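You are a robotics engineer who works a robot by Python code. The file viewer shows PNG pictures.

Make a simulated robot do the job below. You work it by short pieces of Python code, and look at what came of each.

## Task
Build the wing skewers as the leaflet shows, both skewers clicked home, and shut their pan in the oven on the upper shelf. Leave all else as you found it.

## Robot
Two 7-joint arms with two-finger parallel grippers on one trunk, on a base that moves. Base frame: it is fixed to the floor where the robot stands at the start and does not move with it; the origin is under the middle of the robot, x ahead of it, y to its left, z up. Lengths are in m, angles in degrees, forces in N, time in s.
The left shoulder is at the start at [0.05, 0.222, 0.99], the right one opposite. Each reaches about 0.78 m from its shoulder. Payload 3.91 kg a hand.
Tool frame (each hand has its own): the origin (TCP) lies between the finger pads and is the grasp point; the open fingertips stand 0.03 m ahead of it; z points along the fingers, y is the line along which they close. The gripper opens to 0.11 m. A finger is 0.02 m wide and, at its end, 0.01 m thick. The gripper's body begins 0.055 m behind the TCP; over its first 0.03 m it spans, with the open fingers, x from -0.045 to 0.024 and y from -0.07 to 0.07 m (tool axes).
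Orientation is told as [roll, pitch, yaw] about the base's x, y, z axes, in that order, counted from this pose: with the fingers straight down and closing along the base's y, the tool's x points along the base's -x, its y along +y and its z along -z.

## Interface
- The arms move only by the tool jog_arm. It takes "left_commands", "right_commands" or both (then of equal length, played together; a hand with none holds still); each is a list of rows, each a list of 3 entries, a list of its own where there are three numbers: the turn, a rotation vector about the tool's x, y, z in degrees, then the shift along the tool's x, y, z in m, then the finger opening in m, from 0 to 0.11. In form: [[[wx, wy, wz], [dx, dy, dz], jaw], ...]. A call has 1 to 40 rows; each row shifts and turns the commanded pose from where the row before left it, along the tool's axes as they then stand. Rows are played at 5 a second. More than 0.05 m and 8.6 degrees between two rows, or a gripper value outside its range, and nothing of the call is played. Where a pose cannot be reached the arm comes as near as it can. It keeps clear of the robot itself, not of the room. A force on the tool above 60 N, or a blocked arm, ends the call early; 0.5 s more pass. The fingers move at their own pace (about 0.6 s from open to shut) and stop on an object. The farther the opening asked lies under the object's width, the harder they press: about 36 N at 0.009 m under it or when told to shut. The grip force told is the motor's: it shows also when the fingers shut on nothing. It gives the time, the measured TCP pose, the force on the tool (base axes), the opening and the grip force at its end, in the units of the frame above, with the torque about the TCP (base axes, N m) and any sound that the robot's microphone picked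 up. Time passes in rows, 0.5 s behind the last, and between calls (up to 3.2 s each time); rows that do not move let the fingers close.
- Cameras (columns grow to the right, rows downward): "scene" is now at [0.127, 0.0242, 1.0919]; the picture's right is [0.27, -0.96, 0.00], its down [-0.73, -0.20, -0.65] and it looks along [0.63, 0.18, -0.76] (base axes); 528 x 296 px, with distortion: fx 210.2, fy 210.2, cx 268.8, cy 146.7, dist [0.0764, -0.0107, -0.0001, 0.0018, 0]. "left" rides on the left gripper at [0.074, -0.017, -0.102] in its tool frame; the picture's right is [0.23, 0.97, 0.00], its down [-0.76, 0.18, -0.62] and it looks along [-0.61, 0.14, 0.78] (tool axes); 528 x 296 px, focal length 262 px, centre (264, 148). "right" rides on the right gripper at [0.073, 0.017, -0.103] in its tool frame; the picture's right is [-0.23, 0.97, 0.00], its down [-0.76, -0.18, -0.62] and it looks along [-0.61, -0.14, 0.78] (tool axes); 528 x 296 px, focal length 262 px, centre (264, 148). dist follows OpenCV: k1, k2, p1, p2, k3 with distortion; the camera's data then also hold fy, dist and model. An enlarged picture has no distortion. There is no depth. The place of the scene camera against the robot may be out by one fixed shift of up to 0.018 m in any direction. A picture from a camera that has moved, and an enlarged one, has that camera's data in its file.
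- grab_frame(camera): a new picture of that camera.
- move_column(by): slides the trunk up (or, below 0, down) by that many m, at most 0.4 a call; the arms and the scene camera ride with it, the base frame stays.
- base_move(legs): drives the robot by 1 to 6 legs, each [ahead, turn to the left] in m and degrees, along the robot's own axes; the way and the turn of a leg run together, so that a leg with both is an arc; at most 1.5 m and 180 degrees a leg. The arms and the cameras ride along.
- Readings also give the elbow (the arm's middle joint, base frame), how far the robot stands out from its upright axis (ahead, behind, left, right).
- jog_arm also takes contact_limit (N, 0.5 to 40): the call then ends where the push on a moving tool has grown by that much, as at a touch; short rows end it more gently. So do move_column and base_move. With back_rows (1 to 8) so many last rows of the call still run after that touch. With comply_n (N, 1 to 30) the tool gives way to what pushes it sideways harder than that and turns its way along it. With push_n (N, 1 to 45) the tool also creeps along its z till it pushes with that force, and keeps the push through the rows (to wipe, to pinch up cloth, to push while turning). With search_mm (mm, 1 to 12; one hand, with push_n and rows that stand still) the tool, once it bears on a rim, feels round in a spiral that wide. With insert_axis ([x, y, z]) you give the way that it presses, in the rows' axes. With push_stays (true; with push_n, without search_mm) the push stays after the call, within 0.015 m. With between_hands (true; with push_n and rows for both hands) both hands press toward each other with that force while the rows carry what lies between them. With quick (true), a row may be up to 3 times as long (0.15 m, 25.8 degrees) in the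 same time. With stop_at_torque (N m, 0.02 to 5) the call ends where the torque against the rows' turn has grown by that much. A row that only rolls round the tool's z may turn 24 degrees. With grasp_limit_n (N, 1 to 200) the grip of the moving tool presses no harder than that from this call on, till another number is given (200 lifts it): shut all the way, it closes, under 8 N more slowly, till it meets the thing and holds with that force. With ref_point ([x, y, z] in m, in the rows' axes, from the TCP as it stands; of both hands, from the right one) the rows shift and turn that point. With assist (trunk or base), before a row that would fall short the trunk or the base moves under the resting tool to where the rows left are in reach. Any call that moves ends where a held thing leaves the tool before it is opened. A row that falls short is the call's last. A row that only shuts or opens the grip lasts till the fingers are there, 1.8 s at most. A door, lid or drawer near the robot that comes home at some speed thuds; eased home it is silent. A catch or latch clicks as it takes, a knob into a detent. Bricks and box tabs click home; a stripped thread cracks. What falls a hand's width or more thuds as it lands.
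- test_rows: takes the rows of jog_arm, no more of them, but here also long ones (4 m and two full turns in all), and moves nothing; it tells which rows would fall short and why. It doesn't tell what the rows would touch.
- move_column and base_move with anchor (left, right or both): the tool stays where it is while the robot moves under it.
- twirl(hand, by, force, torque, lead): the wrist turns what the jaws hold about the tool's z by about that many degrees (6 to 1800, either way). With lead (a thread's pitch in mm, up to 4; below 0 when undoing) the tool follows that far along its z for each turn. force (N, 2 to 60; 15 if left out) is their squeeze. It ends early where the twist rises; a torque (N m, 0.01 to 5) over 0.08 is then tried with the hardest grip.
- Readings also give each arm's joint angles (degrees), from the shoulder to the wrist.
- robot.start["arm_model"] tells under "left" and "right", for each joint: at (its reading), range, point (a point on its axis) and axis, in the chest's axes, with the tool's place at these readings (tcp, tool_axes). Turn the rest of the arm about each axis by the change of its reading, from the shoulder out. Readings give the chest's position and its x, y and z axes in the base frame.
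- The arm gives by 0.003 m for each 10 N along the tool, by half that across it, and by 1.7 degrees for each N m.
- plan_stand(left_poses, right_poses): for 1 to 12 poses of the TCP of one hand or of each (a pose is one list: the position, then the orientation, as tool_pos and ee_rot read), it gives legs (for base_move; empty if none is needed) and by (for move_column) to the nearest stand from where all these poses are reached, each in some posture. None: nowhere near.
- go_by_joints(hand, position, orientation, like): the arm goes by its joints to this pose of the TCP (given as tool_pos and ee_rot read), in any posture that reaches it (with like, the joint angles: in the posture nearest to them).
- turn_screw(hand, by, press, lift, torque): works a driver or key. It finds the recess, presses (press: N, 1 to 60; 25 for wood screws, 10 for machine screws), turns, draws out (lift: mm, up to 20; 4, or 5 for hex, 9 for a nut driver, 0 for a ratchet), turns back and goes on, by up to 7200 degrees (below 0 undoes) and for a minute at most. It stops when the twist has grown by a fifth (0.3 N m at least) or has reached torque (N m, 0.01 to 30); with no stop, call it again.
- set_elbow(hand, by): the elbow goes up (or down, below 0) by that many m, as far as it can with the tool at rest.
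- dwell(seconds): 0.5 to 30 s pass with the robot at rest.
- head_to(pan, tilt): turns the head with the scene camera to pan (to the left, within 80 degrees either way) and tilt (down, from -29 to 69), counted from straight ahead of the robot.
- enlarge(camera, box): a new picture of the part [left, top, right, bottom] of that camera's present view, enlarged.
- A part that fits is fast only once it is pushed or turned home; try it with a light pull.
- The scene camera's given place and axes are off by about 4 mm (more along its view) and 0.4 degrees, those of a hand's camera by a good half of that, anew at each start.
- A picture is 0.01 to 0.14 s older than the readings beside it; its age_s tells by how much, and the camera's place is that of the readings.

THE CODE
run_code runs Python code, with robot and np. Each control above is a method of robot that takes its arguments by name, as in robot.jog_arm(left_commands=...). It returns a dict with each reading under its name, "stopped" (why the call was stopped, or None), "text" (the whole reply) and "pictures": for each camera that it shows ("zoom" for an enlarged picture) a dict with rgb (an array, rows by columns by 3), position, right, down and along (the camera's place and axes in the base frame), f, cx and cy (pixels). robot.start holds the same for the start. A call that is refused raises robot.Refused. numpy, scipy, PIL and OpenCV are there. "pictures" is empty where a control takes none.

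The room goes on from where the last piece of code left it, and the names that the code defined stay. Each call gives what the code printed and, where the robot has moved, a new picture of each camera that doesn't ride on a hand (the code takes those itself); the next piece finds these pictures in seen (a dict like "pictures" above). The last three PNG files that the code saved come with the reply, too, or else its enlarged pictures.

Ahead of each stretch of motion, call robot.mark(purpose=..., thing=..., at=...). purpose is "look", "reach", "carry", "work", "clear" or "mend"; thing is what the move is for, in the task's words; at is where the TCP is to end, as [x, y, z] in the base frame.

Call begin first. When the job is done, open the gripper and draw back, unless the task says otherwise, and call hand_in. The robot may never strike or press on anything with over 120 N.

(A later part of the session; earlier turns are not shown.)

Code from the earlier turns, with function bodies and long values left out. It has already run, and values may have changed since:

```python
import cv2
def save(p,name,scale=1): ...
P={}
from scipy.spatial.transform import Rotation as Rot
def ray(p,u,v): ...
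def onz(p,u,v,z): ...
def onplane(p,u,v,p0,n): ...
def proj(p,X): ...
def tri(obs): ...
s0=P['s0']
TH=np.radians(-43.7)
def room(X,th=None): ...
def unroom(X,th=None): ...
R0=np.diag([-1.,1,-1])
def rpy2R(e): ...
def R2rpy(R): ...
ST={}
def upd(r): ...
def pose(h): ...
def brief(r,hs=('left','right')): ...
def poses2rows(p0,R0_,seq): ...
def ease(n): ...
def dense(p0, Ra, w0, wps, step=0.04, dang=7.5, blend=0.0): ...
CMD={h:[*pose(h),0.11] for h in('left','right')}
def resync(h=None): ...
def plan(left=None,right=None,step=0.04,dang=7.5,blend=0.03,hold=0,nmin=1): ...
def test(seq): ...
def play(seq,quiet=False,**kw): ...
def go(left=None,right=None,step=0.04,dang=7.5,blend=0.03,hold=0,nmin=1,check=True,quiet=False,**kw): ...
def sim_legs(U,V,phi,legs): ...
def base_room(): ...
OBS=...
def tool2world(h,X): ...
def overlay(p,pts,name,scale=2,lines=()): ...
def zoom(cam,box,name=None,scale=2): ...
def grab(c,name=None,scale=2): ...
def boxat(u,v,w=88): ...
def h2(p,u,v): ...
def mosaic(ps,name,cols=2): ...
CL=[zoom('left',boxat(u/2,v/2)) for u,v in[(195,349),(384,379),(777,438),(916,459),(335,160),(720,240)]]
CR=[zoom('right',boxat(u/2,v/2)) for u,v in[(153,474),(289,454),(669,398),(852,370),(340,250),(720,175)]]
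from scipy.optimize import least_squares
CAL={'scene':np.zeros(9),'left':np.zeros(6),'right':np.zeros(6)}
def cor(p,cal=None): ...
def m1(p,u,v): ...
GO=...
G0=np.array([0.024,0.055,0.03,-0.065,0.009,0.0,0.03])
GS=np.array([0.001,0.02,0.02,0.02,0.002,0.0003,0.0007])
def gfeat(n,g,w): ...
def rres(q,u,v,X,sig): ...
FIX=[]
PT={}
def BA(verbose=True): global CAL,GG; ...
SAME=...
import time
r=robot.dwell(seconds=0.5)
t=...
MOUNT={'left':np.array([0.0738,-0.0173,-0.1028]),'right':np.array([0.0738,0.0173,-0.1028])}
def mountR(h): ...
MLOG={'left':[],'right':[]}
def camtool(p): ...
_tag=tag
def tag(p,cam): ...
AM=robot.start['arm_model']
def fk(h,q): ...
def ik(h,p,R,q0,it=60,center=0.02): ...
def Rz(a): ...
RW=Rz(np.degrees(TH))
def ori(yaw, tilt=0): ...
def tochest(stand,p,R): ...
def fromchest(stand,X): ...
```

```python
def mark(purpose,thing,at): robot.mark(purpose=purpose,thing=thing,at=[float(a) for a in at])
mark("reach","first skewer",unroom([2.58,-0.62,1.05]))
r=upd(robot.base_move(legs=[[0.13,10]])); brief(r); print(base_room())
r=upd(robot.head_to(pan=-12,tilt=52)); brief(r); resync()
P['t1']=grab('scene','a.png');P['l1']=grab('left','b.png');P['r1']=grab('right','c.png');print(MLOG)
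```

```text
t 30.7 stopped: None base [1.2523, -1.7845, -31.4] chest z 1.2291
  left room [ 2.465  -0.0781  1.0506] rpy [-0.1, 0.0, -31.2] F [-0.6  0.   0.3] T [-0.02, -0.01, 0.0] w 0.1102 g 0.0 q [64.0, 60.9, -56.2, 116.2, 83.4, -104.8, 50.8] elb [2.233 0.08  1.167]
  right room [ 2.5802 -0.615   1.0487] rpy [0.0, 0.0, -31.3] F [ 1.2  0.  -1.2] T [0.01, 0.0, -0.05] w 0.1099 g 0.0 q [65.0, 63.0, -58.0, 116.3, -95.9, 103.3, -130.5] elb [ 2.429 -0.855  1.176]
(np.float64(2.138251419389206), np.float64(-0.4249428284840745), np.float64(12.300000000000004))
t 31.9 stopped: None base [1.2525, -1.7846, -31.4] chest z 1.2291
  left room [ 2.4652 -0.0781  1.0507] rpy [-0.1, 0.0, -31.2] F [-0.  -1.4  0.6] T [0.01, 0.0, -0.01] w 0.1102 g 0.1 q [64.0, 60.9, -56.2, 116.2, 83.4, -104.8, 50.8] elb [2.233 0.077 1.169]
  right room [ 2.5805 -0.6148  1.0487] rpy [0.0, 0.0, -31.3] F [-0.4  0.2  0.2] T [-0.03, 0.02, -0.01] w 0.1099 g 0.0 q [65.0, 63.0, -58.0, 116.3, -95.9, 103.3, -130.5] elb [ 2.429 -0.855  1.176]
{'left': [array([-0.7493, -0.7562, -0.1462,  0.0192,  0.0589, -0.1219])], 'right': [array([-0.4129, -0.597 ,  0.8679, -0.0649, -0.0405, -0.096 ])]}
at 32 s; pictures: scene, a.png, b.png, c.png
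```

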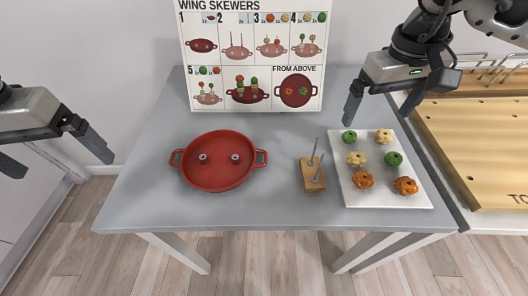

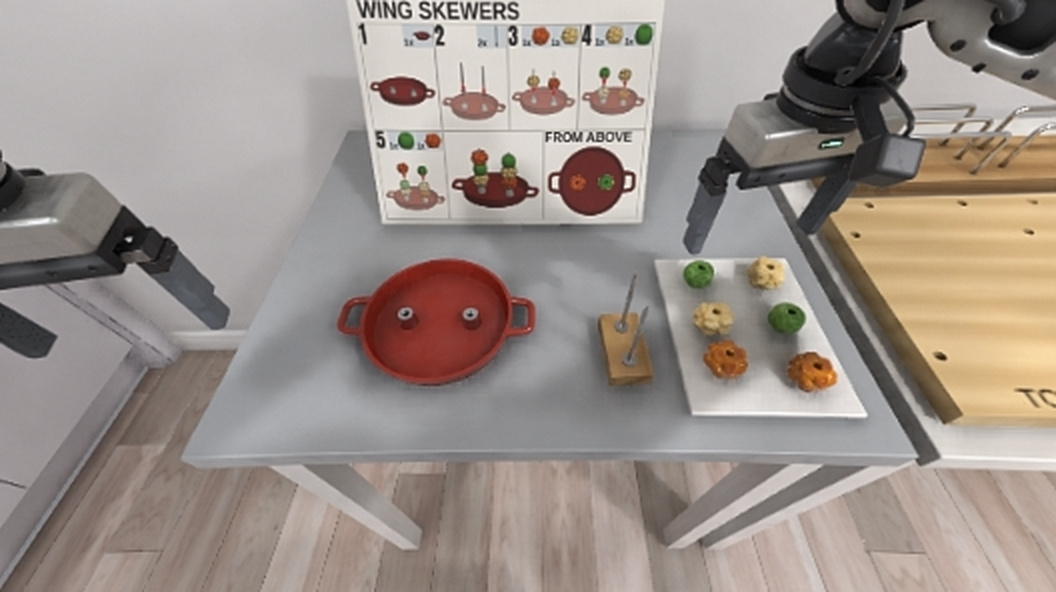

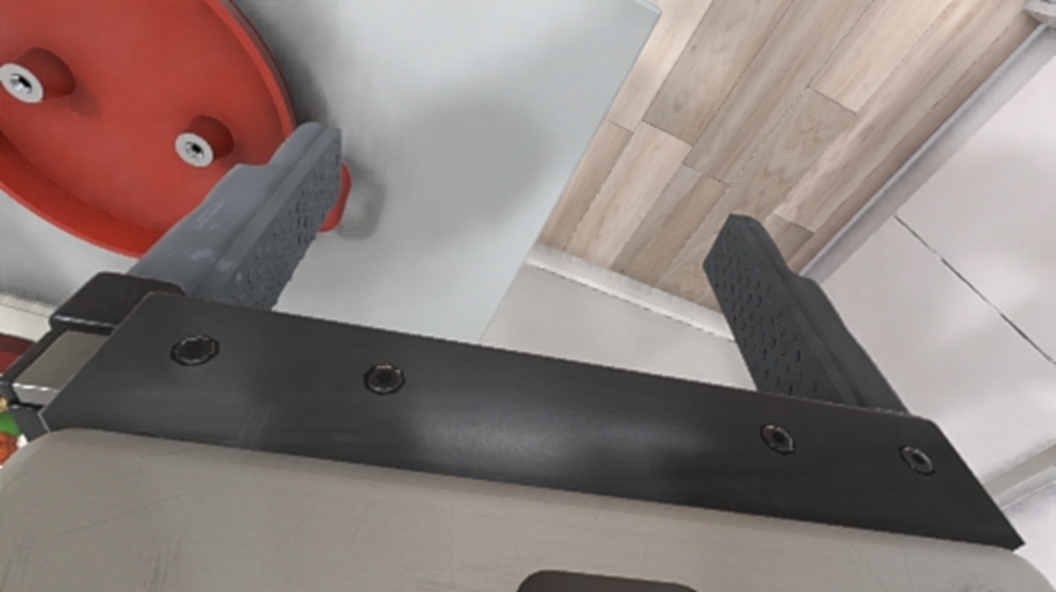

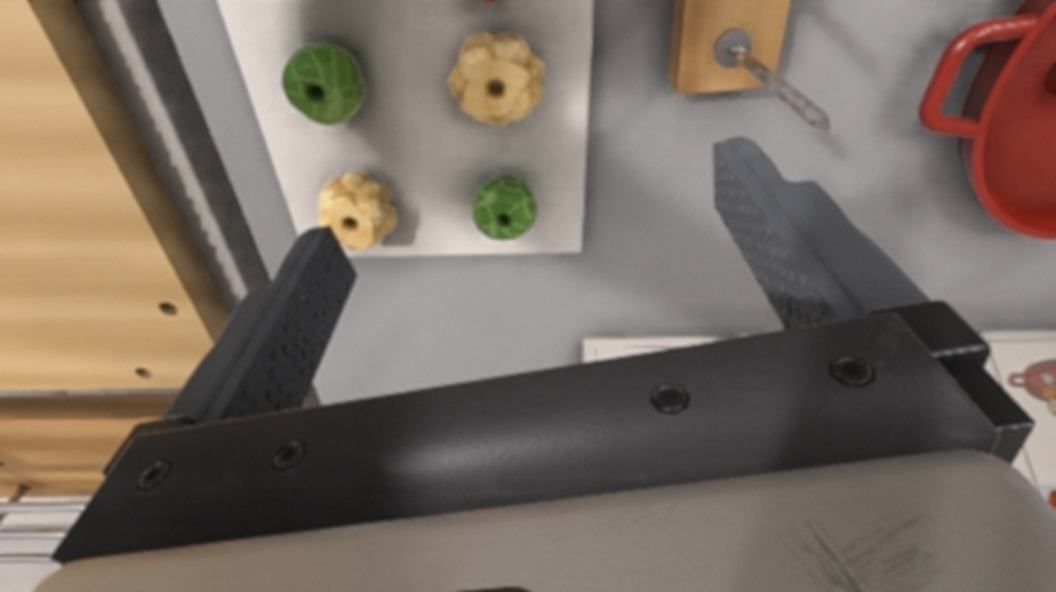

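```python
t1=cor(P['t1'])
PT['gr1']=onz(t1,702/2,268/2,0.886);PT['cr2']=onz(t1,771/2,268/2,0.886);PT['or2']=onz(t1,819/2,371/2,0.886)
def patch(p,u,v,half=44,sc=3,label=''):
    M=np.array([[sc,0,half*sc-0.5-(u-0.5)*sc],[0,sc,half*sc-0.5-(v-0.5)*sc]],float)
    im=cv2.warpAffine(p['rgb'].astype(np.uint8),M,(2*half*sc,2*half*sc),flags=cv2.INTER_CUBIC)
    c=half*sc
    for d in((1,0),(-1,0),(0,1),(0,-1)): cv2.line(im,(c+d[0]*(c-14),c+d[1]*(c-14)),(c+d[0]*c,c+d[1]*c),(0,255,255),1)
    cv2.putText(im,label,(3,14),cv2.FONT_HERSHEY_SIMPLEX,0.5,(255,255,0),1);cv2.rectangle(im,(0,0),(2*c,2*c),(0,0,0),1)
    return im
def looks(items,name,sc=3):
    out=[];ims=[];full={}
    for cam,k in items:
        if cam not in full: full[cam]=grab(cam)
        X=PT[k];u,v=proj(cor(full[cam]),X);p=zoom(cam,boxat(u,v));u,v=proj(cor(p),X)
        out.append((k,p,u,v,sc));ims.append(patch(p,u,v,half=132//sc,sc=sc,label=f'{len(ims)} {cam} {k}'))
    mosaic(ims,name,min(4,len(ims)));return out
def pick(L,x,y):
    i=int(y//264)*4+int(x//264);k,p,u,v,sc=L[i];return k,(p,u+(x%264+0.5-132)/sc,v+(y%264+0.5-132)/sc)
def addobs(L,pts):
    for x,y in pts:
        k,o=pick(L,x,y);OBS.setdefault(k,[]).append(o)
L1=looks([('scene',k) for k in('sockL','sockR','colA','tipA','colB','tipB','or1','or2','cr1','cr2','gr1','gr2')],'a.png')
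L2=looks([('left','sockL'),('left','sockR')]+[('right',k) for k in('colB','tipB','cr1','cr2','gr1','gr2')],'b.png',sc=2)
```

```text
at 32 s; pictures: a.png, b.png
```

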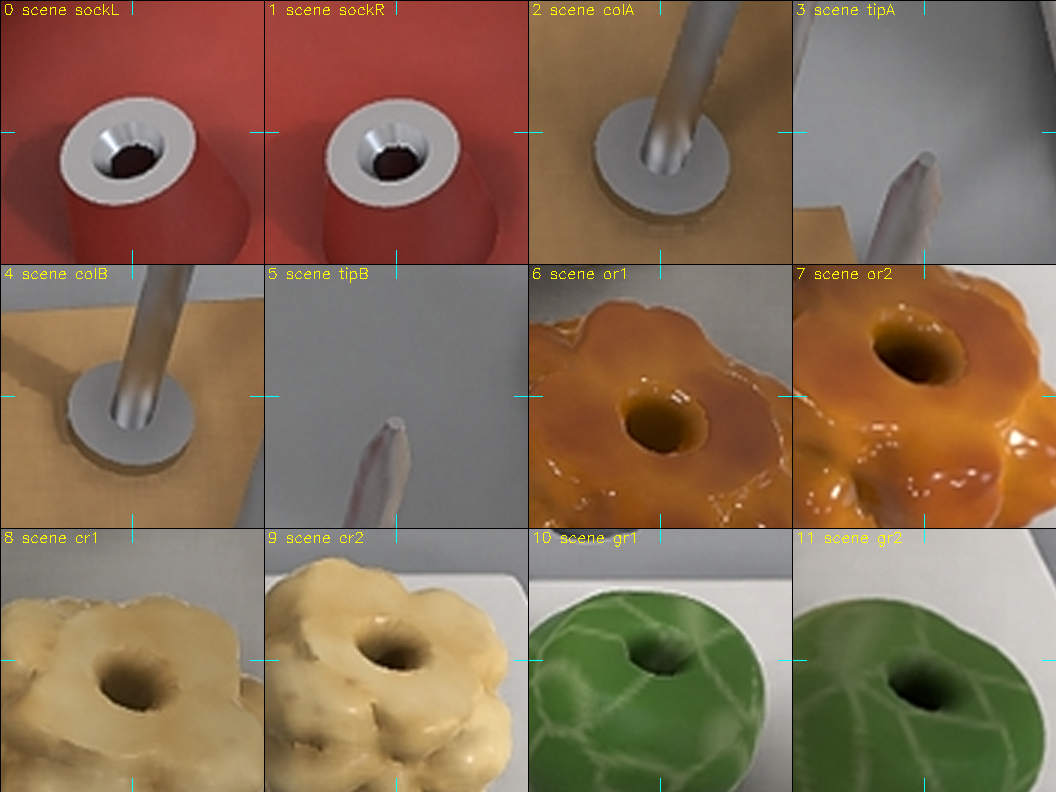

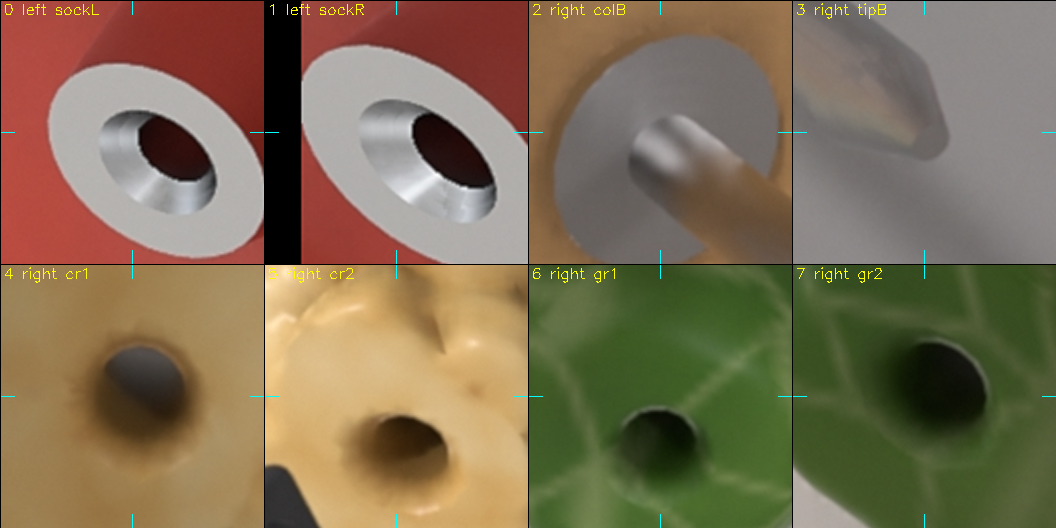

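```python
addobs(L1,[(128,150.5),(392.5,152),(662,156),(927,159),(131.5,412.5),(395,423),(663,417),(919,345),(137,679),(393,643),(661,650),(924,682)])
addobs(L2,[(157,161.5),(427,160.5),(666,150),(931,141),(138,402),(402,463),(659,455),(934,399)])
OBS['or2'].append(h2(P['r0y'],262,220));OBS['cr2'].append(h2(P['pl0'],557,78));OBS['gr1'].append(h2(P['pl0'],338,74))
BA()
def circ(c,r,n=48): a=np.linspace(0,2*np.pi,n+1);return np.array(c)+r*np.stack([np.cos(a),np.sin(a),0*a],1)
P['pan1']=zoom('scene',[155,122,285,196],'a.png')
P['pl1']=zoom('scene',[295,122,435,202],'b.png')
P['lf']=zoom('scene',boxat(238,50),'c.png')
```

```text
{'scene': array([ -3. ,  -2.6,  -4.9,   4.9,  -5.4,   0.2,   4.5,   4.4, -12.2]), 'left': array([-2.5,  2.6,  0.3, -2.3, -1.8,  0.2]), 'right': array([ 2. ,  0.2, -1.9,  1.6,  1.4,  0. ])} [ 0.0232  0.0458  0.0251 -0.0628  0.0097  0.0003  0.0302]
sockL [ 2.5896 -0.2316  0.8716] [0.9 0.7 1.3]
cornerL [ 2.4157 -0.0307  0.8504] [ 6.9  1.9 11.4]
colA [ 2.5219 -0.5142  0.8747] [0.6 0.6 1.3]
tipA [ 2.5213 -0.5142  0.9795] [0.6 0.6 1.1]
blkFR [ 2.5032 -0.5402  0.8716] [0.8 0.7 1.4]
blkFL [ 2.4998 -0.4914  0.8716] [0.9 0.7 1.4]
or1 [ 2.5252 -0.6286  0.8859] [0.6 0.8 1.5]
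cr1 [ 2.5845 -0.6284  0.8858] [0.5 0.7 1.4]
gr2 [ 2.5863 -0.719   0.8845] [0.5 0.9 1.4]
plFL [ 2.4639 -0.5811  0.8526] [0.9 1.  2.2]
plFR [ 2.468  -0.769   0.8526] [0.9 1.6 2.3]
tipB [ 2.5694 -0.5106  0.9795] [0.6 0.5 1.1]
colB [ 2.5695 -0.5107  0.8747] [0.6 0.6 1.3]
sockR [ 2.5897 -0.3156  0.8716] [0.7 0.8 1.3]
or2 [ 2.5109 -0.7195  0.8855] [0.6 1.2 1.8]
cr2 [ 2.6615 -0.7184  0.8849] [0.6 2.2 2.7]
gr1 [ 2.6593 -0.6275  0.8862] [0.8 1.3 2.1]
big: [('left sockL', array([2.5, 2.2]))]
at 32 s; pictures: a.png, b.png, c.png
```

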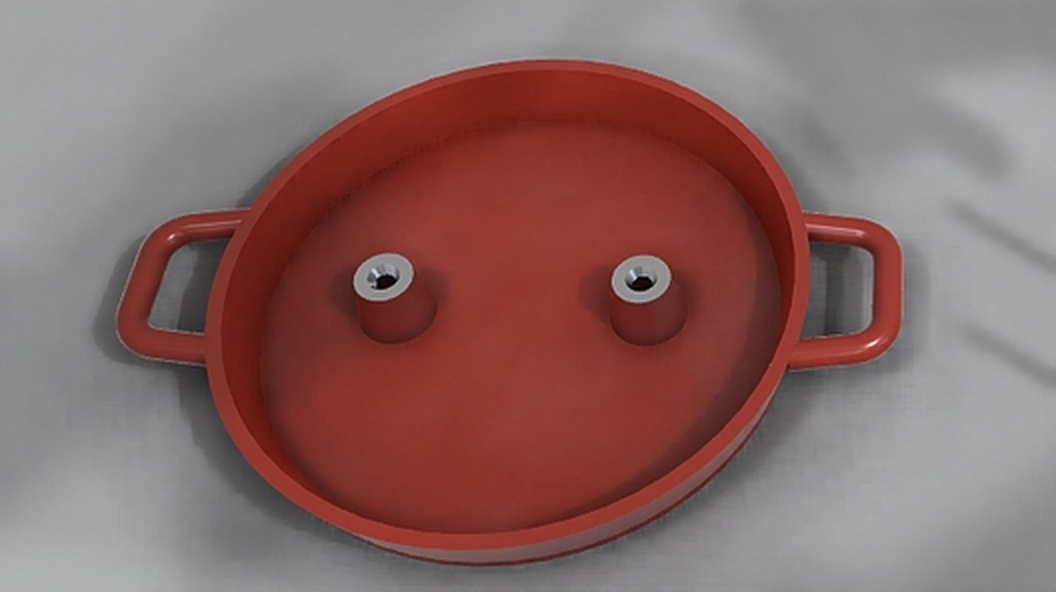

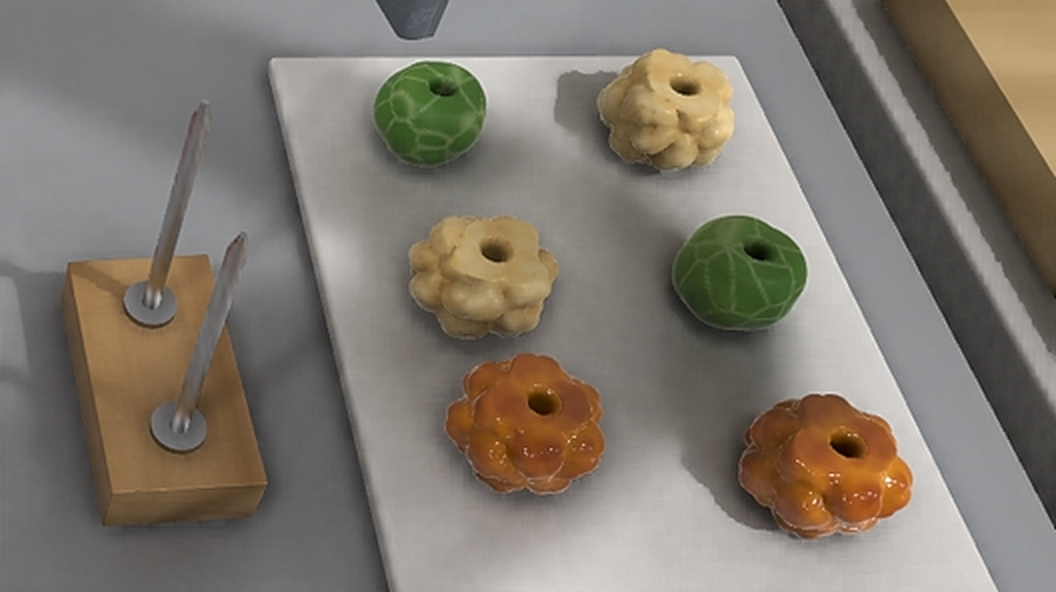

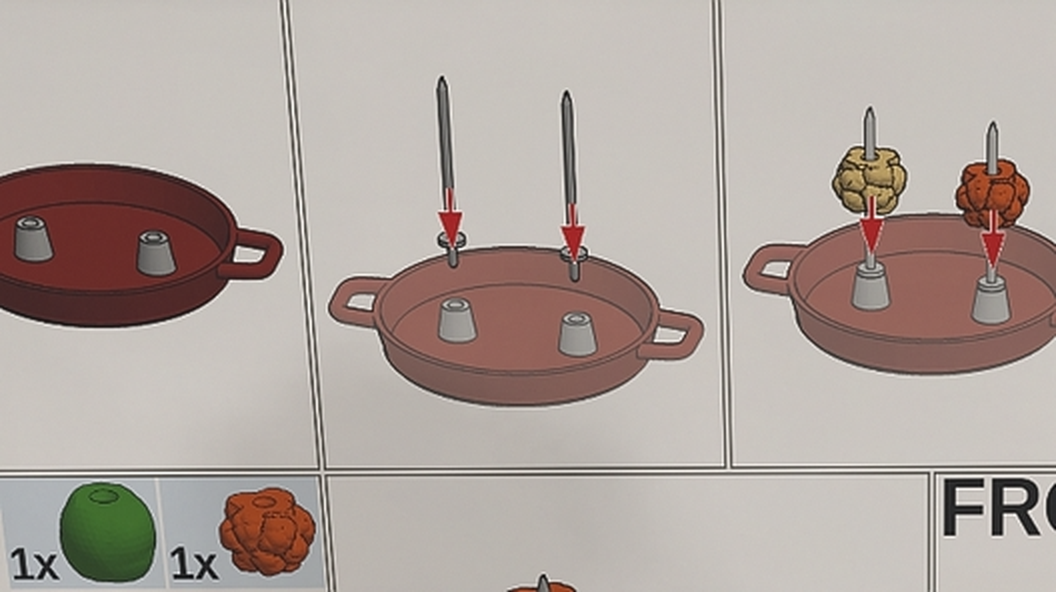

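```python
RD=ori(0)
def at(k,z,d=(0,0)): 
    X=PT[k]+unroom([d[0],d[1],0]); return np.array([X[0],X[1],z])
mark("reach","first skewer",at('tipA',0.936))
r=go(right=[(at('tipA',1.04),RD,0.045),(at('tipA',0.985),RD,0.035)],hold=1)
grab('right','a.png')
L1=looks([('right','colA'),('right','tipA'),('right','colB')],'b.png',sc=1)
```

```text
t 33.9 stopped: None base [1.2525, -1.7846, -31.4] chest z 1.2293
  right room [ 2.5202 -0.5153  0.9857] rpy [0.0, -0.1, -43.6] F [0.1 0.2 0.4] T [-0.04, -0.01, -0.01] w 0.0339 g 0.0 q [65.9, 49.2, -74.1, 124.1, -104.7, 96.3, -95.8] elb [ 2.474 -0.799  1.149]
  TEXT: ["right joints allow a turn about the tool's z of: [270.0, -70.0]"]
  err right [-1.6 -0.1  0.7] mm [-0.07 -0.07  0.1 ]
at 34 s; pictures: scene, a.png, b.png
```

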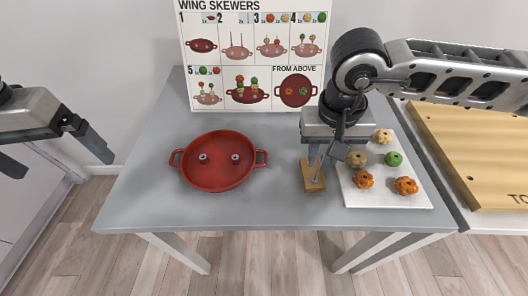

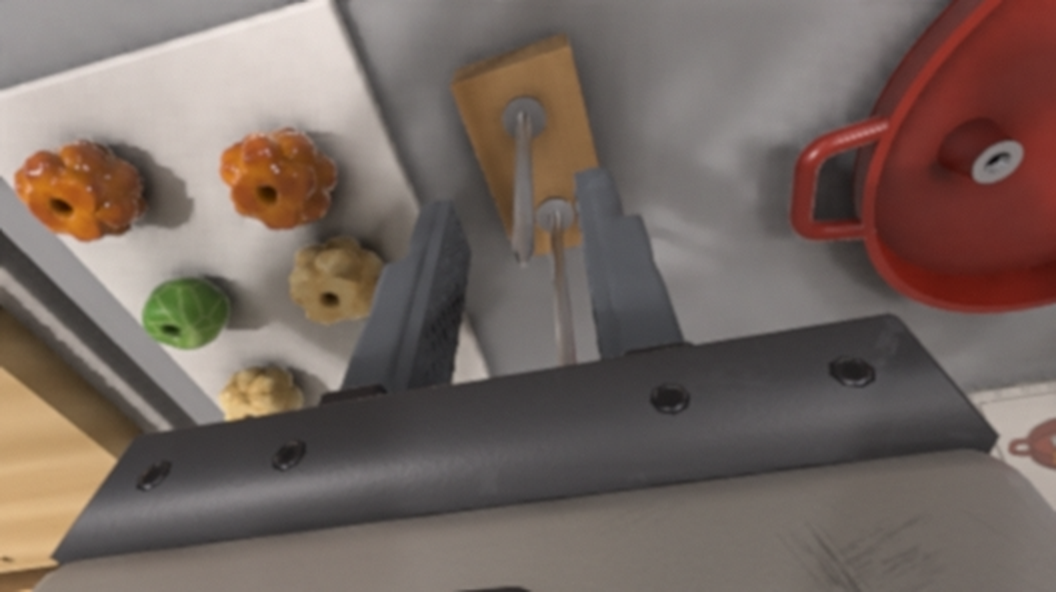

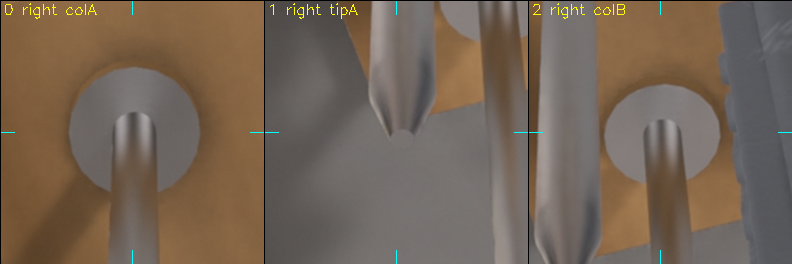

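```python
addobs(L1,[(134,131),(402,138),(662,134)])
L2=looks([('right',k) for k in('sockR','or1','or2','cr1','gr2')],'b.png',sc=1)
print(room(L1[0][1]['tools']['right'][0]),room(CMD['right'][0]),MLOG['right'])
```

```text
[ 2.5205 -0.5146  0.9865] [ 2.5213 -0.5142  0.985 ] [array([-0.4129, -0.597 ,  0.8679, -0.0649, -0.0405, -0.096 ]), array([ 0.3432, -0.696 ,  0.8148,  0.0419,  0.0774, -0.0623])]
at 34 s; pictures: b.png
```

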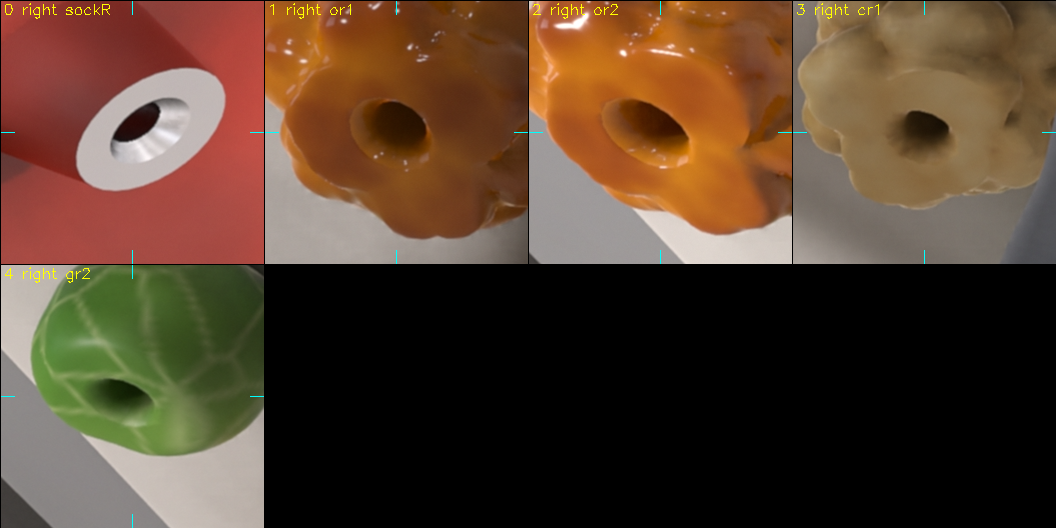

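```python
addobs(L2,[(150,129),(391,132),(646,133),(921,135),(118,402)])
BA()
def sync_cam(p):
    h=p['cam'];t,R=p['tools'][h];t2,R2=pose(h);CMD[h][0]=(2*t+t2)/3;CMD[h][1]=R
sync_cam(L2[0][1])
PT['skA']=(PT['tipA']+PT['colA'])/2
r=go(right=[(at('skA',0.936),RD,0.022)],step=0.03)
r=go(right=[(at('skA',0.936),RD,0.0)],hold=2)
p=grab('right','a.png');print(room(p['tools']['right'][0]))
zoom('scene',boxat(318,165),'b.png')
```

```text
{'scene': array([ -2.4,  -0.7,  -6.2,   6.6,  -4.9,   0.1,   5.8,   5.5, -11.3]), 'left': array([-2.3,  2.5,  0.4, -3. , -3.2,  0. ]), 'right': array([ 1.9,  0.1, -1.7,  0.8,  2.4,  0.6])} [ 0.0234  0.0456  0.025  -0.0628  0.0096  0.0003  0.0302]
sockL [ 2.5888 -0.2315  0.8732] [0.8 0.6 1.2]
cornerL [ 2.4155 -0.0317  0.8518] [ 6.9  1.9 11.3]
colA [ 2.522  -0.514   0.8749] [0.5 0.5 1.2]
tipA [ 2.5217 -0.5139  0.9796] [0.5 0.5 1. ]
blkFR [ 2.5033 -0.5401  0.8718] [0.8 0.7 1.3]
blkFL [ 2.5    -0.4913  0.8718] [0.8 0.6 1.3]
or1 [ 2.525  -0.6285  0.8866] [0.4 0.7 1.2]
cr1 [ 2.5844 -0.6283  0.8865] [0.4 0.6 1.2]
gr2 [ 2.5854 -0.7185  0.8865] [0.4 0.8 1.2]
plFL [ 2.464  -0.5811  0.8529] [0.9 1.  2.1]
plFR [ 2.4681 -0.7688  0.8529] [0.9 1.6 2.2]
tipB [ 2.5696 -0.5106  0.9796] [0.6 0.5 1. ]
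colB [ 2.5698 -0.5105  0.875 ] [0.5 0.5 1.2]
sockR [ 2.5888 -0.315   0.8732] [0.7 0.5 1.2]
or2 [ 2.5102 -0.7191  0.8871] [0.5 0.8 1.2]
cr2 [ 2.6603 -0.7174  0.8871] [0.6 2.1 2.5]
gr1 [ 2.6588 -0.6272  0.8874] [0.7 1.2 1.9]
big: [('left sockL', array([2.7, 2.8]))]
t 34.8 stopped: None base [1.2525, -1.7846, -31.4] chest z 1.2293
  right room [ 2.5221 -0.5137  0.9366] rpy [0.1, 0.4, -43.5] F [-0.  -0.3  0.1] T [-0.01, -0.01, -0.02] w 0.0221 g 0.1 q [60.7, 48.3, -77.8, 120.3, -111.3, 90.9, -97.9] elb [ 2.465 -0.798  1.13 ]
  TEXT: ["right joints allow a turn about the tool's z of: [280.0, -70.0]"]
  err right [ 0.4 -0.   0.6] mm [0.35 0.22 0.2 ]
t 35.7 stopped: None base [1.2525, -1.7846, -31.4] chest z 1.2293
  right room [ 2.5217 -0.514   0.9367] rpy [0.1, 0.4, -43.5] F [ 0.8 -0.2 -0.2] T [-0.03, 0.01, 0.01] w 0.0047 g 36.0 q [60.8, 48.4, -77.8, 120.4, -111.2, 91.0, -97.9] elb [ 2.466 -0.796  1.128]
  TEXT: ["right joints allow a turn about the tool's z of: [280.0, -70.0]"]
  err right [-0.1  0.1  0.7] mm [0.35 0.22 0.2 ]
[ 2.5217 -0.5133  0.9375]
at 36 s; pictures: scene, a.png, b.png
```

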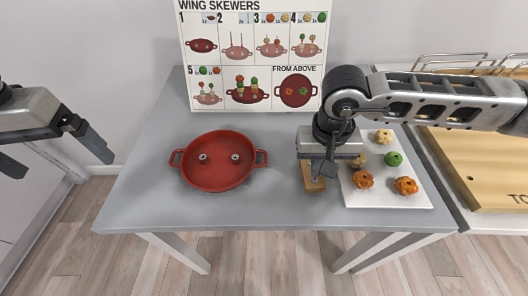

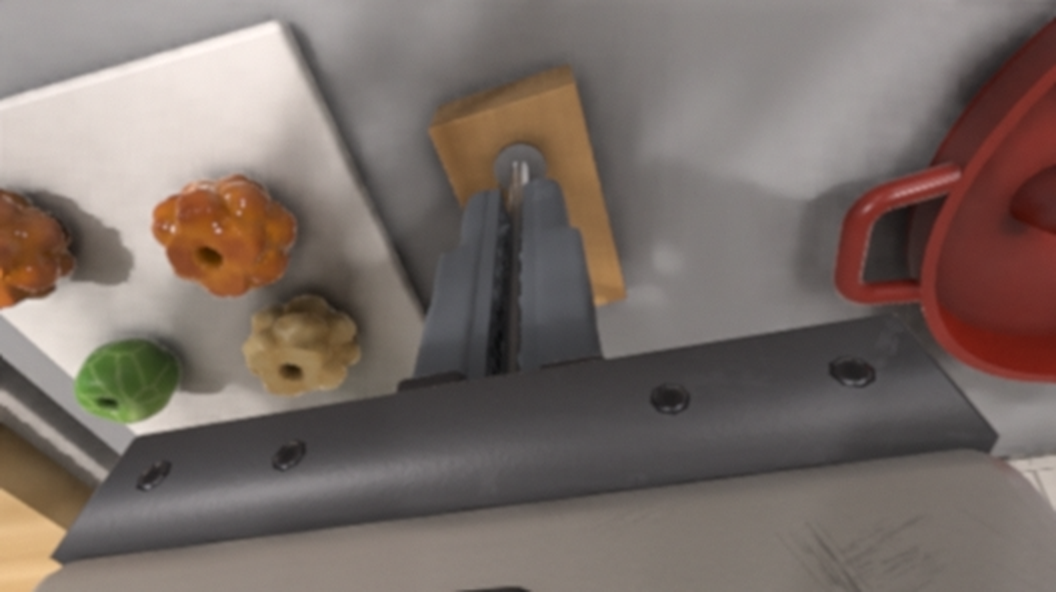

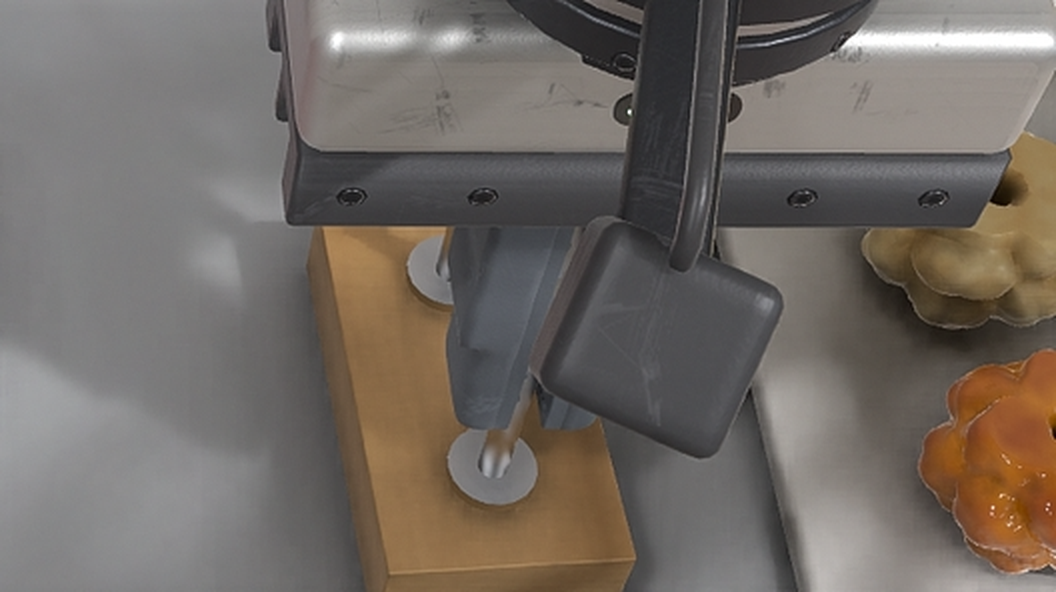

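```python
pz=zoom('scene',boxat(318,165)); t,R=p['tools']['right']; pz['tools']['right']=((2*t+pose('right')[0])/3,R)
GO+=[('right','s3',h2(pz,351,197)),('right','s2',h2(pz,483,197)),('right','s1',h2(pz,802,198)),('right','s0',h2(pz,933,199))]
col_tool=R.T@(PT['colA']-t);print(col_tool)
Lg=looks([('right','colA')],'c.png',sc=1)
mark("carry","first skewer",at('sockL',0.968))
r=go(right=[(at('skA',0.995),RD,0),(at('sockL',0.995),RD,0),(at('sockL',0.968),RD,0)],step=0.03,blend=0.025,hold=1)
p=grab('right');t,R=p['tools']['right'];print(room(t))
PT['held']=t+R@col_tool;PT['foot']=PT['held']+R[:,2]*0.019
L1=looks([('right','held'),('right','sockL'),('left','held'),('left','foot'),('left','sockL'),('scene','foot'),('right','sockR')],'a.png',sc=1)
grab('left','b.png');
```

```text
[-0.0006 -0.0006  0.0625]
t 39.4 stopped: None base [1.2525, -1.7846, -31.4] chest z 1.2293
  right room [ 2.5888 -0.2306  0.967 ] rpy [0.1, 0.4, -43.5] F [ 0.8 -0.   0.2] T [-0.01, 0.0, -0.01] w 0.0047 g 35.4 q [75.3, -9.5, -80.7, 54.4, -108.3, 91.0, -105.1] elb [ 2.499 -0.502  1.158]
  TEXT: ["right joints allow a turn about the tool's z of: [290.0, -60.0]"]
  err right [ 0.6  0.6 -1. ] mm [0.35 0.22 0.2 ]
[ 2.5896 -0.2318  0.9679]
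at 39 s; pictures: scene, c.png, a.png, b.png
```

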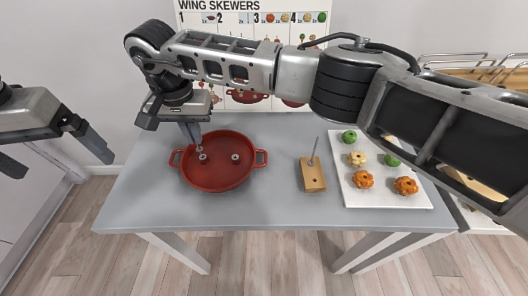

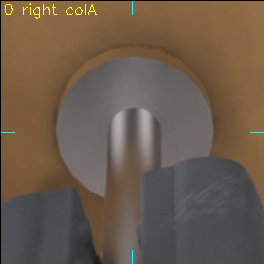

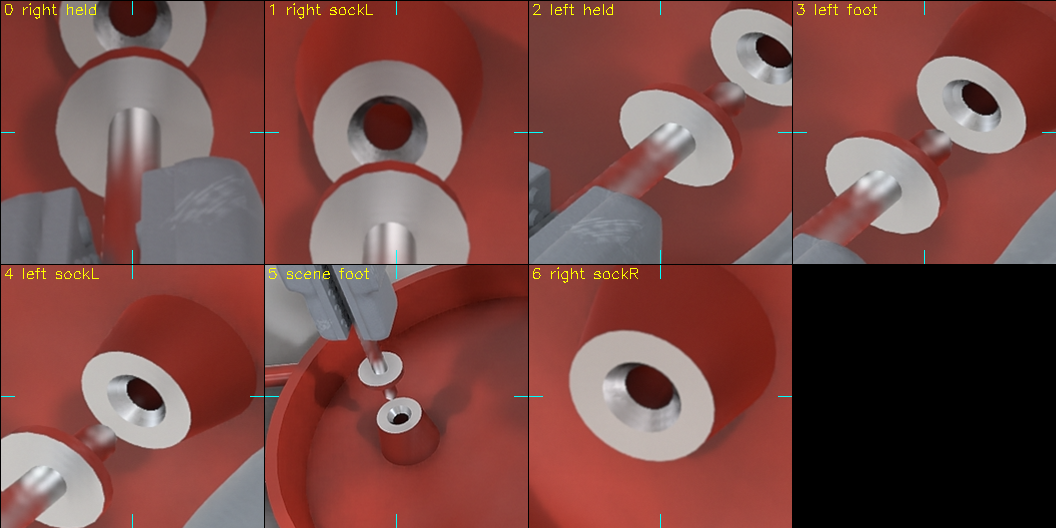

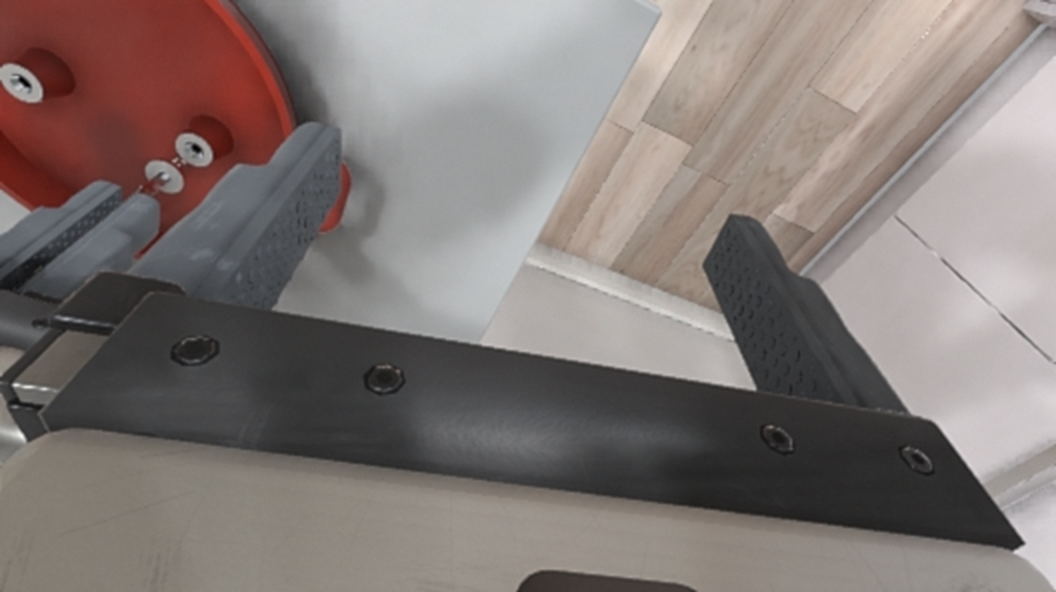

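```python
def tr(L,pts):
    o=[pick(L,x,y)[1] for x,y in pts];return tri([(cor(p),u,v) for p,u,v in o])
Xh,e1=tr(L1,[(134.5,130),(677,138),(380,369)]);Xs,e2=tr(L1,[(387.5,131),(136,400),(399,415)])
print(room(Xh),np.round(e1,4),room(Xs),np.round(e2,4),room(Xs-Xh))
print(room(tr(L1,[(387.5,131),(136,400)])[0]-tr(L1,[(134.5,130),(677,138)])[0]))
print('foot',room(tr(L1,[(943,139),(391,397)])[0]),room(tr(L1,[(136,400),(399,415)])[0]))
addobs(L1,[(387.5,131),(642,396)])
OBS['sockL']=[o for o in OBS['sockL'] if o[0] is not P['l0z']]
BA()
```

```text
[ 2.5902 -0.231   0.9044] [0.0012 0.0009 0.0005] [ 2.5887 -0.2313  0.8735] [0.0012 0.0009 0.0003] [-0.0014 -0.0003 -0.031 ]
[-0.0022  0.     -0.0302]
foot [ 2.5906 -0.2299  0.8845] [ 2.5893 -0.2307  0.8729]
{'scene': array([ -2.2,  -0.5,  -6.1,   7.1,  -5.2,   0.3,   5.6,   5.5, -10.9]), 'left': array([-2. ,  2.8, -0.2, -1.2, -5.7,  0.9]), 'right': array([ 1.7,  0.3, -2.3,  1.6,  3.3,  0.8])} [ 0.0236  0.0456  0.025  -0.0633  0.0097  0.0005  0.0303]
sockL [ 2.5878 -0.2317  0.8751] [0.5 0.5 1.1]
cornerL [ 2.4145 -0.0332  0.8543] [ 6.7  1.8 11.2]
colA [ 2.5216 -0.5138  0.8757] [0.5 0.5 1.1]
tipA [ 2.5212 -0.5139  0.9802] [0.5 0.5 1. ]
blkFR [ 2.5029 -0.5399  0.8726] [0.8 0.6 1.3]
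blkFL [ 2.4995 -0.4911  0.8726] [0.8 0.6 1.3]
or1 [ 2.5246 -0.6283  0.8871] [0.4 0.7 1.2]
cr1 [ 2.584  -0.6281  0.887 ] [0.4 0.6 1.2]
gr2 [ 2.585  -0.7183  0.8869] [0.4 0.8 1.2]
plFL [ 2.4636 -0.5808  0.8536] [0.9 1.  2.1]
plFR [ 2.4676 -0.7684  0.8536] [0.9 1.5 2.2]
tipB [ 2.5692 -0.5105  0.9802] [0.5 0.5 1. ]
colB [ 2.5693 -0.5103  0.8757] [0.5 0.5 1.1]
sockR [ 2.5875 -0.3156  0.8751] [0.5 0.5 1.1]
or2 [ 2.5099 -0.7189  0.8875] [0.4 0.8 1.2]
cr2 [ 2.6597 -0.7171  0.8878] [0.6 2.1 2.5]
gr1 [ 2.6583 -0.627   0.8881] [0.7 1.2 1.9]
big: [('pr left', array([-1.1,  1.6, -0.1, -0.4, -1.9,  0.3]))]
at 39 s; pictures: none, as the robot has not moved
```

```python
c=CMD['right'][0]+unroom([-0.0016,-0.0004,0])
mark("work","first skewer into the left socket",c-[0,0,0.029])
r=go(right=[(c-[0,0,0.008],RD,0),(c-[0,0,0.030],RD,0)],step=0.004,blend=0.002,hold=2,contact_limit=6)
p=grab('right');t,R=p['tools']['right'];print(room(t))
L1=looks([('right','sockL'),('left','sockL'),('scene','sockL')],'a.png',sc=1)
```

```text
t 42.2 stopped: stopped in row 12 (right hand): the force on the tool changed by as much as was asked; the commanded pose now lies on the row's line, as far along as the tool got base [1.2525, -1.7846, -31.4] chest z 1.2293
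  right room [ 2.5889 -0.2308  0.9382] rpy [-0.1, 0.2, -43.7] F [ 0.5 -0.7  0.3] T [-0.02, 0.06, -0.02] w 0.0047 g 36.5 q [72.8, -9.9, -82.5, 52.8, -109.4, 88.0, -105.7] elb [ 2.495 -0.502  1.146]
  TEXT: ["right joints allow a turn about the tool's z of: [290.0, -60.0]", 'heard: snap', "stopped in row 12 (right hand): the force on the tool changed by as much as was asked; the commanded pose now lies on the row's line, as far along as the tool got"]
  err right [ 1.9 -0.4  0.2] mm [0.07 0.21 0.  ]
[ 2.5888 -0.2306  0.9403]
at 42 s; pictures: scene, a.png
```

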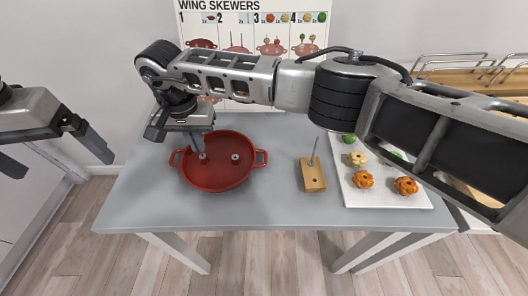

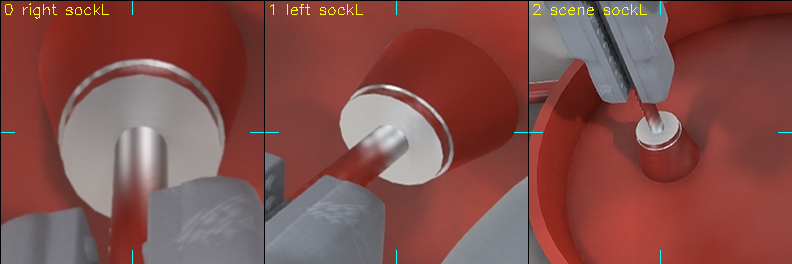

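```python
sync_cam(p);c=CMD['right'][0].copy();Rc=CMD['right'][1].copy()
mark("work","light pull on the first skewer",c+[0,0,0.002])
r=go(right=[(c+[0,0,0.002],Rc,0)],nmin=2,hold=4)
print(r.get('right_mean force'))
p=grab('right');t,R=p['tools']['right'];print(room(t))
L2=looks([('right','sockL'),('left','sockL'),('scene','sockL')],'a.png',sc=1)
```

```text
t 43.5 stopped: None base [1.2525, -1.7846, -31.4] chest z 1.2294
  right room [ 2.5865 -0.2305  0.9421] rpy [-0.1, 0.3, -43.5] F [-0.  -0.7 -0.4] T [-0.01, 0.05, 0.01] w 0.0047 g 36.0 q [73.2, -10.1, -82.4, 52.7, -109.2, 88.3, -105.8] elb [ 2.496 -0.502  1.151]
  TEXT: ["right joints allow a turn about the tool's z of: [290.0, -60.0]", 'heard: pop']
  err right [-1.5  1.8  0.5] mm [-0.05  0.16  0.11]
[-1.01, -0.74, -1.36]
[ 2.5889 -0.2318  0.9427]
at 44 s; pictures: scene, a.png
```

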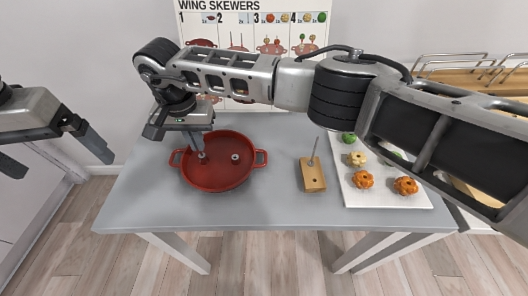

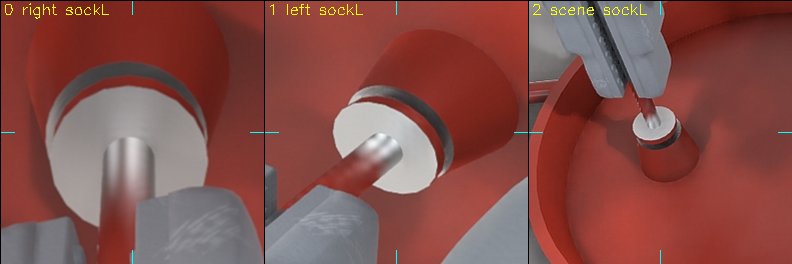

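```python
c=CMD['right'][0].copy()
mark("mend","first skewer, lifted clear and pressed home again",c-[0,0,0.003])
r=go(right=[(c+[0,0,0.018],Rc,0)],step=0.008,hold=1)
c2=c+unroom([-0.0003,-0.0003,0])
r=go(right=[(c2+[0,0,0.001],Rc,0)],step=0.005,hold=3,contact_limit=6);print(r.get('right_mean force'))
r=go(right=[(CMD['right'][0],CMD['right'][1],0)],hold=9,push_n=18);print(r.get('right_mean force'))
p=grab('right');t,R=p['tools']['right'];print(room(t))
L2=looks([('right','sockL'),('left','sockL'),('scene','sockL')],'a.png',sc=1)
```

```text
t 44.6 stopped: None base [1.2525, -1.7846, -31.4] chest z 1.2293
  right room [ 2.5878 -0.2298  0.9593] rpy [0.0, 0.3, -43.5] F [-0.2  0.2 -0.8] T [0.0, 0.01, 0.01] w 0.0047 g 36.4 q [74.8, -9.8, -81.5, 53.9, -108.3, 90.0, -105.1] elb [ 2.495 -0.507  1.157]
  TEXT: ["right joints allow a turn about the tool's z of: [290.0, -60.0]"]
  err right [-0.1  1.4 -0.3] mm [0.02 0.09 0.11]
t 46.4 stopped: None base [1.2525, -1.7846, -31.4] chest z 1.2293
  right room [ 2.5881 -0.2313  0.9429] rpy [0.0, 0.2, -43.5] F [ 0.1  0.1 -0.4] T [-0.02, -0.03, -0.02] w 0.0047 g 35.7 q [73.3, -9.7, -82.6, 53.4, -109.0, 88.2, -105.4] elb [ 2.492 -0.506  1.15 ]
  TEXT: ["right joints allow a turn about the tool's z of: [290.0, -60.0]"]
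  err right [-0.5  0.1  0.3] mm [-0.05  0.01  0.11]
[0.83, -0.64, -0.47]
t 48.6 stopped: None base [1.2525, -1.7846, -31.4] chest z 1.2292
  right room [ 2.5887 -0.2315  0.9392] rpy [0.0, 0.1, -43.7] F [ 0.7 -2.8 17.8] T [-0.02, 0.17, 0.01] w 0.0047 g 36.8 q [73.0, -10.2, -82.9, 52.3, -109.2, 87.7, -105.8] elb [ 2.495 -0.504  1.146]
  TEXT: ["right joints allow a turn about the tool's z of: [290.0, -60.0]", 'heard: snap']
  err right [-0.2 -0.5 -3.4] mm [-0.12 -0.06 -0.09]
[0.16, -2.5, 15.32]
[ 2.5883 -0.2307  0.9398]
at 49 s; pictures: scene, a.png
```

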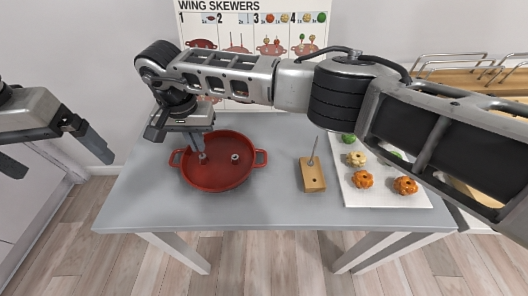

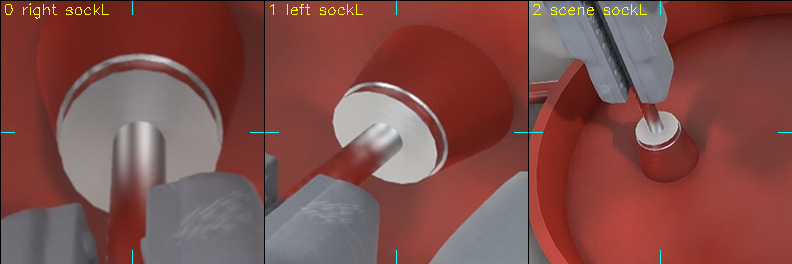

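```python
r=upd(robot.dwell(seconds=0.8));print(r['right_mean force'],r['right_tool_pos'])
def lightpull(target=1.5,maxmm=2.0,stepmm=0.3):
    tot=0
    while tot<maxmm:
        fz=ST['right_mean force'][2]
        d=stepmm if fz<1.5 else min(fz*0.25,3); 
        if fz<1.5: tot+=d
        r=upd(robot.jog_arm(right_commands=[[[0,0,0],[0,0,-d/1000],0]]+[[[0,0,0],[0,0,0],0]]*4))
        hd=[l for l in r['text'].split('\n') if 'heard' in l]
        print(round(d,2),r['right_mean force'],r['right_contact_force'],r['right_tool_pos'][2],hd)
        if hd or r['right_mean force'][2]<-target: break
    resync('right')
mark("work","light pull on the first skewer",pose('right')[0]+[0,0,0.001])
lightpull()
p=grab('right');t,R=p['tools']['right'];print(room(t))
L2=looks([('right','sockL'),('left','sockL'),('scene','sockL')],'a.png',sc=1)
```

```text
[-0.51, -3.15, 17.81] [1.7116, -1.9559, 0.9392]
3 [0.67, -2.1, 9.48] [0.7, -2.3, 8.9] 0.9392 []
2.37 [1.11, -2.05, 5.75] [1.1, -1.6, 6.2] 0.9392 []
1.44 [1.46, -1.97, 3.83] [1.0, -1.5, 3.8] 0.9392 []
0.96 [1.98, -1.67, 2.33] [2.0, -2.5, 2.2] 0.9392 []
0.58 [1.83, -1.34, 1.02] [2.4, -1.5, 1.0] 0.9392 []
0.3 [2.36, -1.65, 0.44] [2.3, -1.6, 1.1] 0.9392 []
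0.3 [2.01, -1.75, -1.64] [2.7, -1.3, -1.1] 0.9392 []
[ 2.5882 -0.2307  0.9398]
at 57 s; pictures: scene, a.png
```

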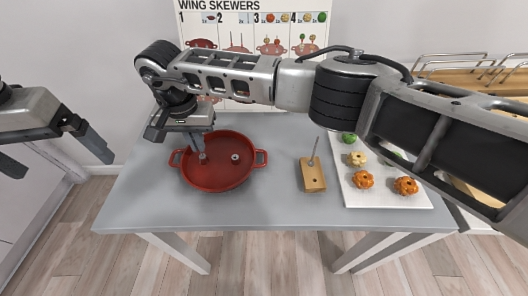

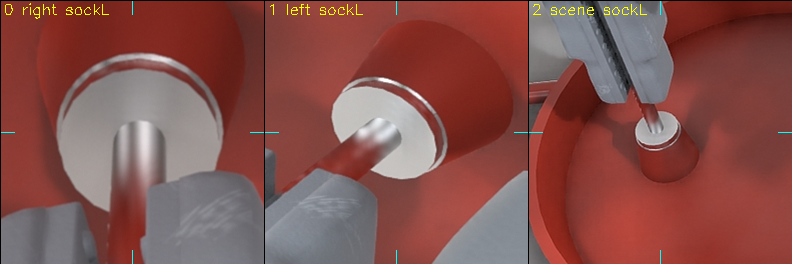

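```python
lightpull(target=3.0,maxmm=1.0,stepmm=0.5)
p=grab('right');t,R=p['tools']['right'];print(room(t))
L2=looks([('right','sockL'),('left','sockL'),('scene','sockL')],'a.png',sc=1)
```

```text
0.5 [0.3, -0.42, -2.7] [-0.9, -0.4, -2.6] 0.9392 []
0.5 [-0.13, 0.23, -3.19] [0.0, -0.2, -2.8] 0.9392 []
[ 2.5883 -0.2307  0.9397]
at 59 s; pictures: scene, a.png
```

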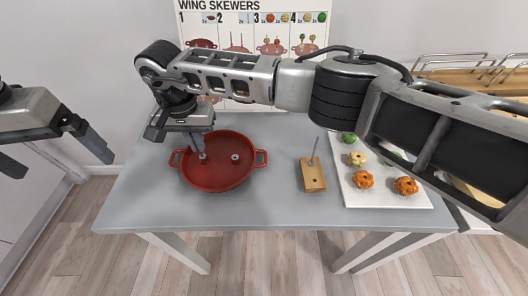

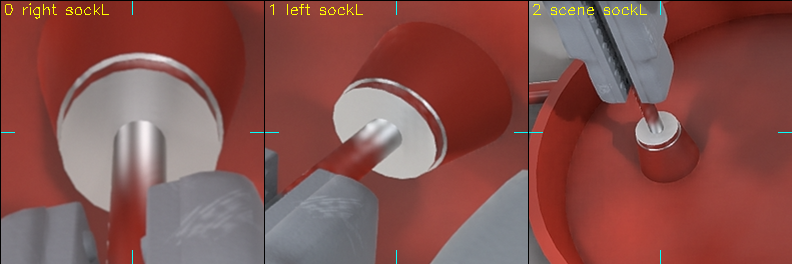

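```python
lightpull(target=6.0,maxmm=1.0,stepmm=1.2)
p=grab('right');t,R=p['tools']['right'];print(room(t),ST['right_torque'])
L2=looks([('right','sockL'),('left','sockL'),('scene','sockL'),('right','sockR')],'a.png',sc=1)
```

```text
1.2 [0.53, -0.19, -0.9] [0.1, -0.8, -0.2] 0.9416 ['heard: pop']
[ 2.5876 -0.2319  0.9421] [-0.03, 0.0, -0.01]
at 60 s; pictures: scene, a.png
```

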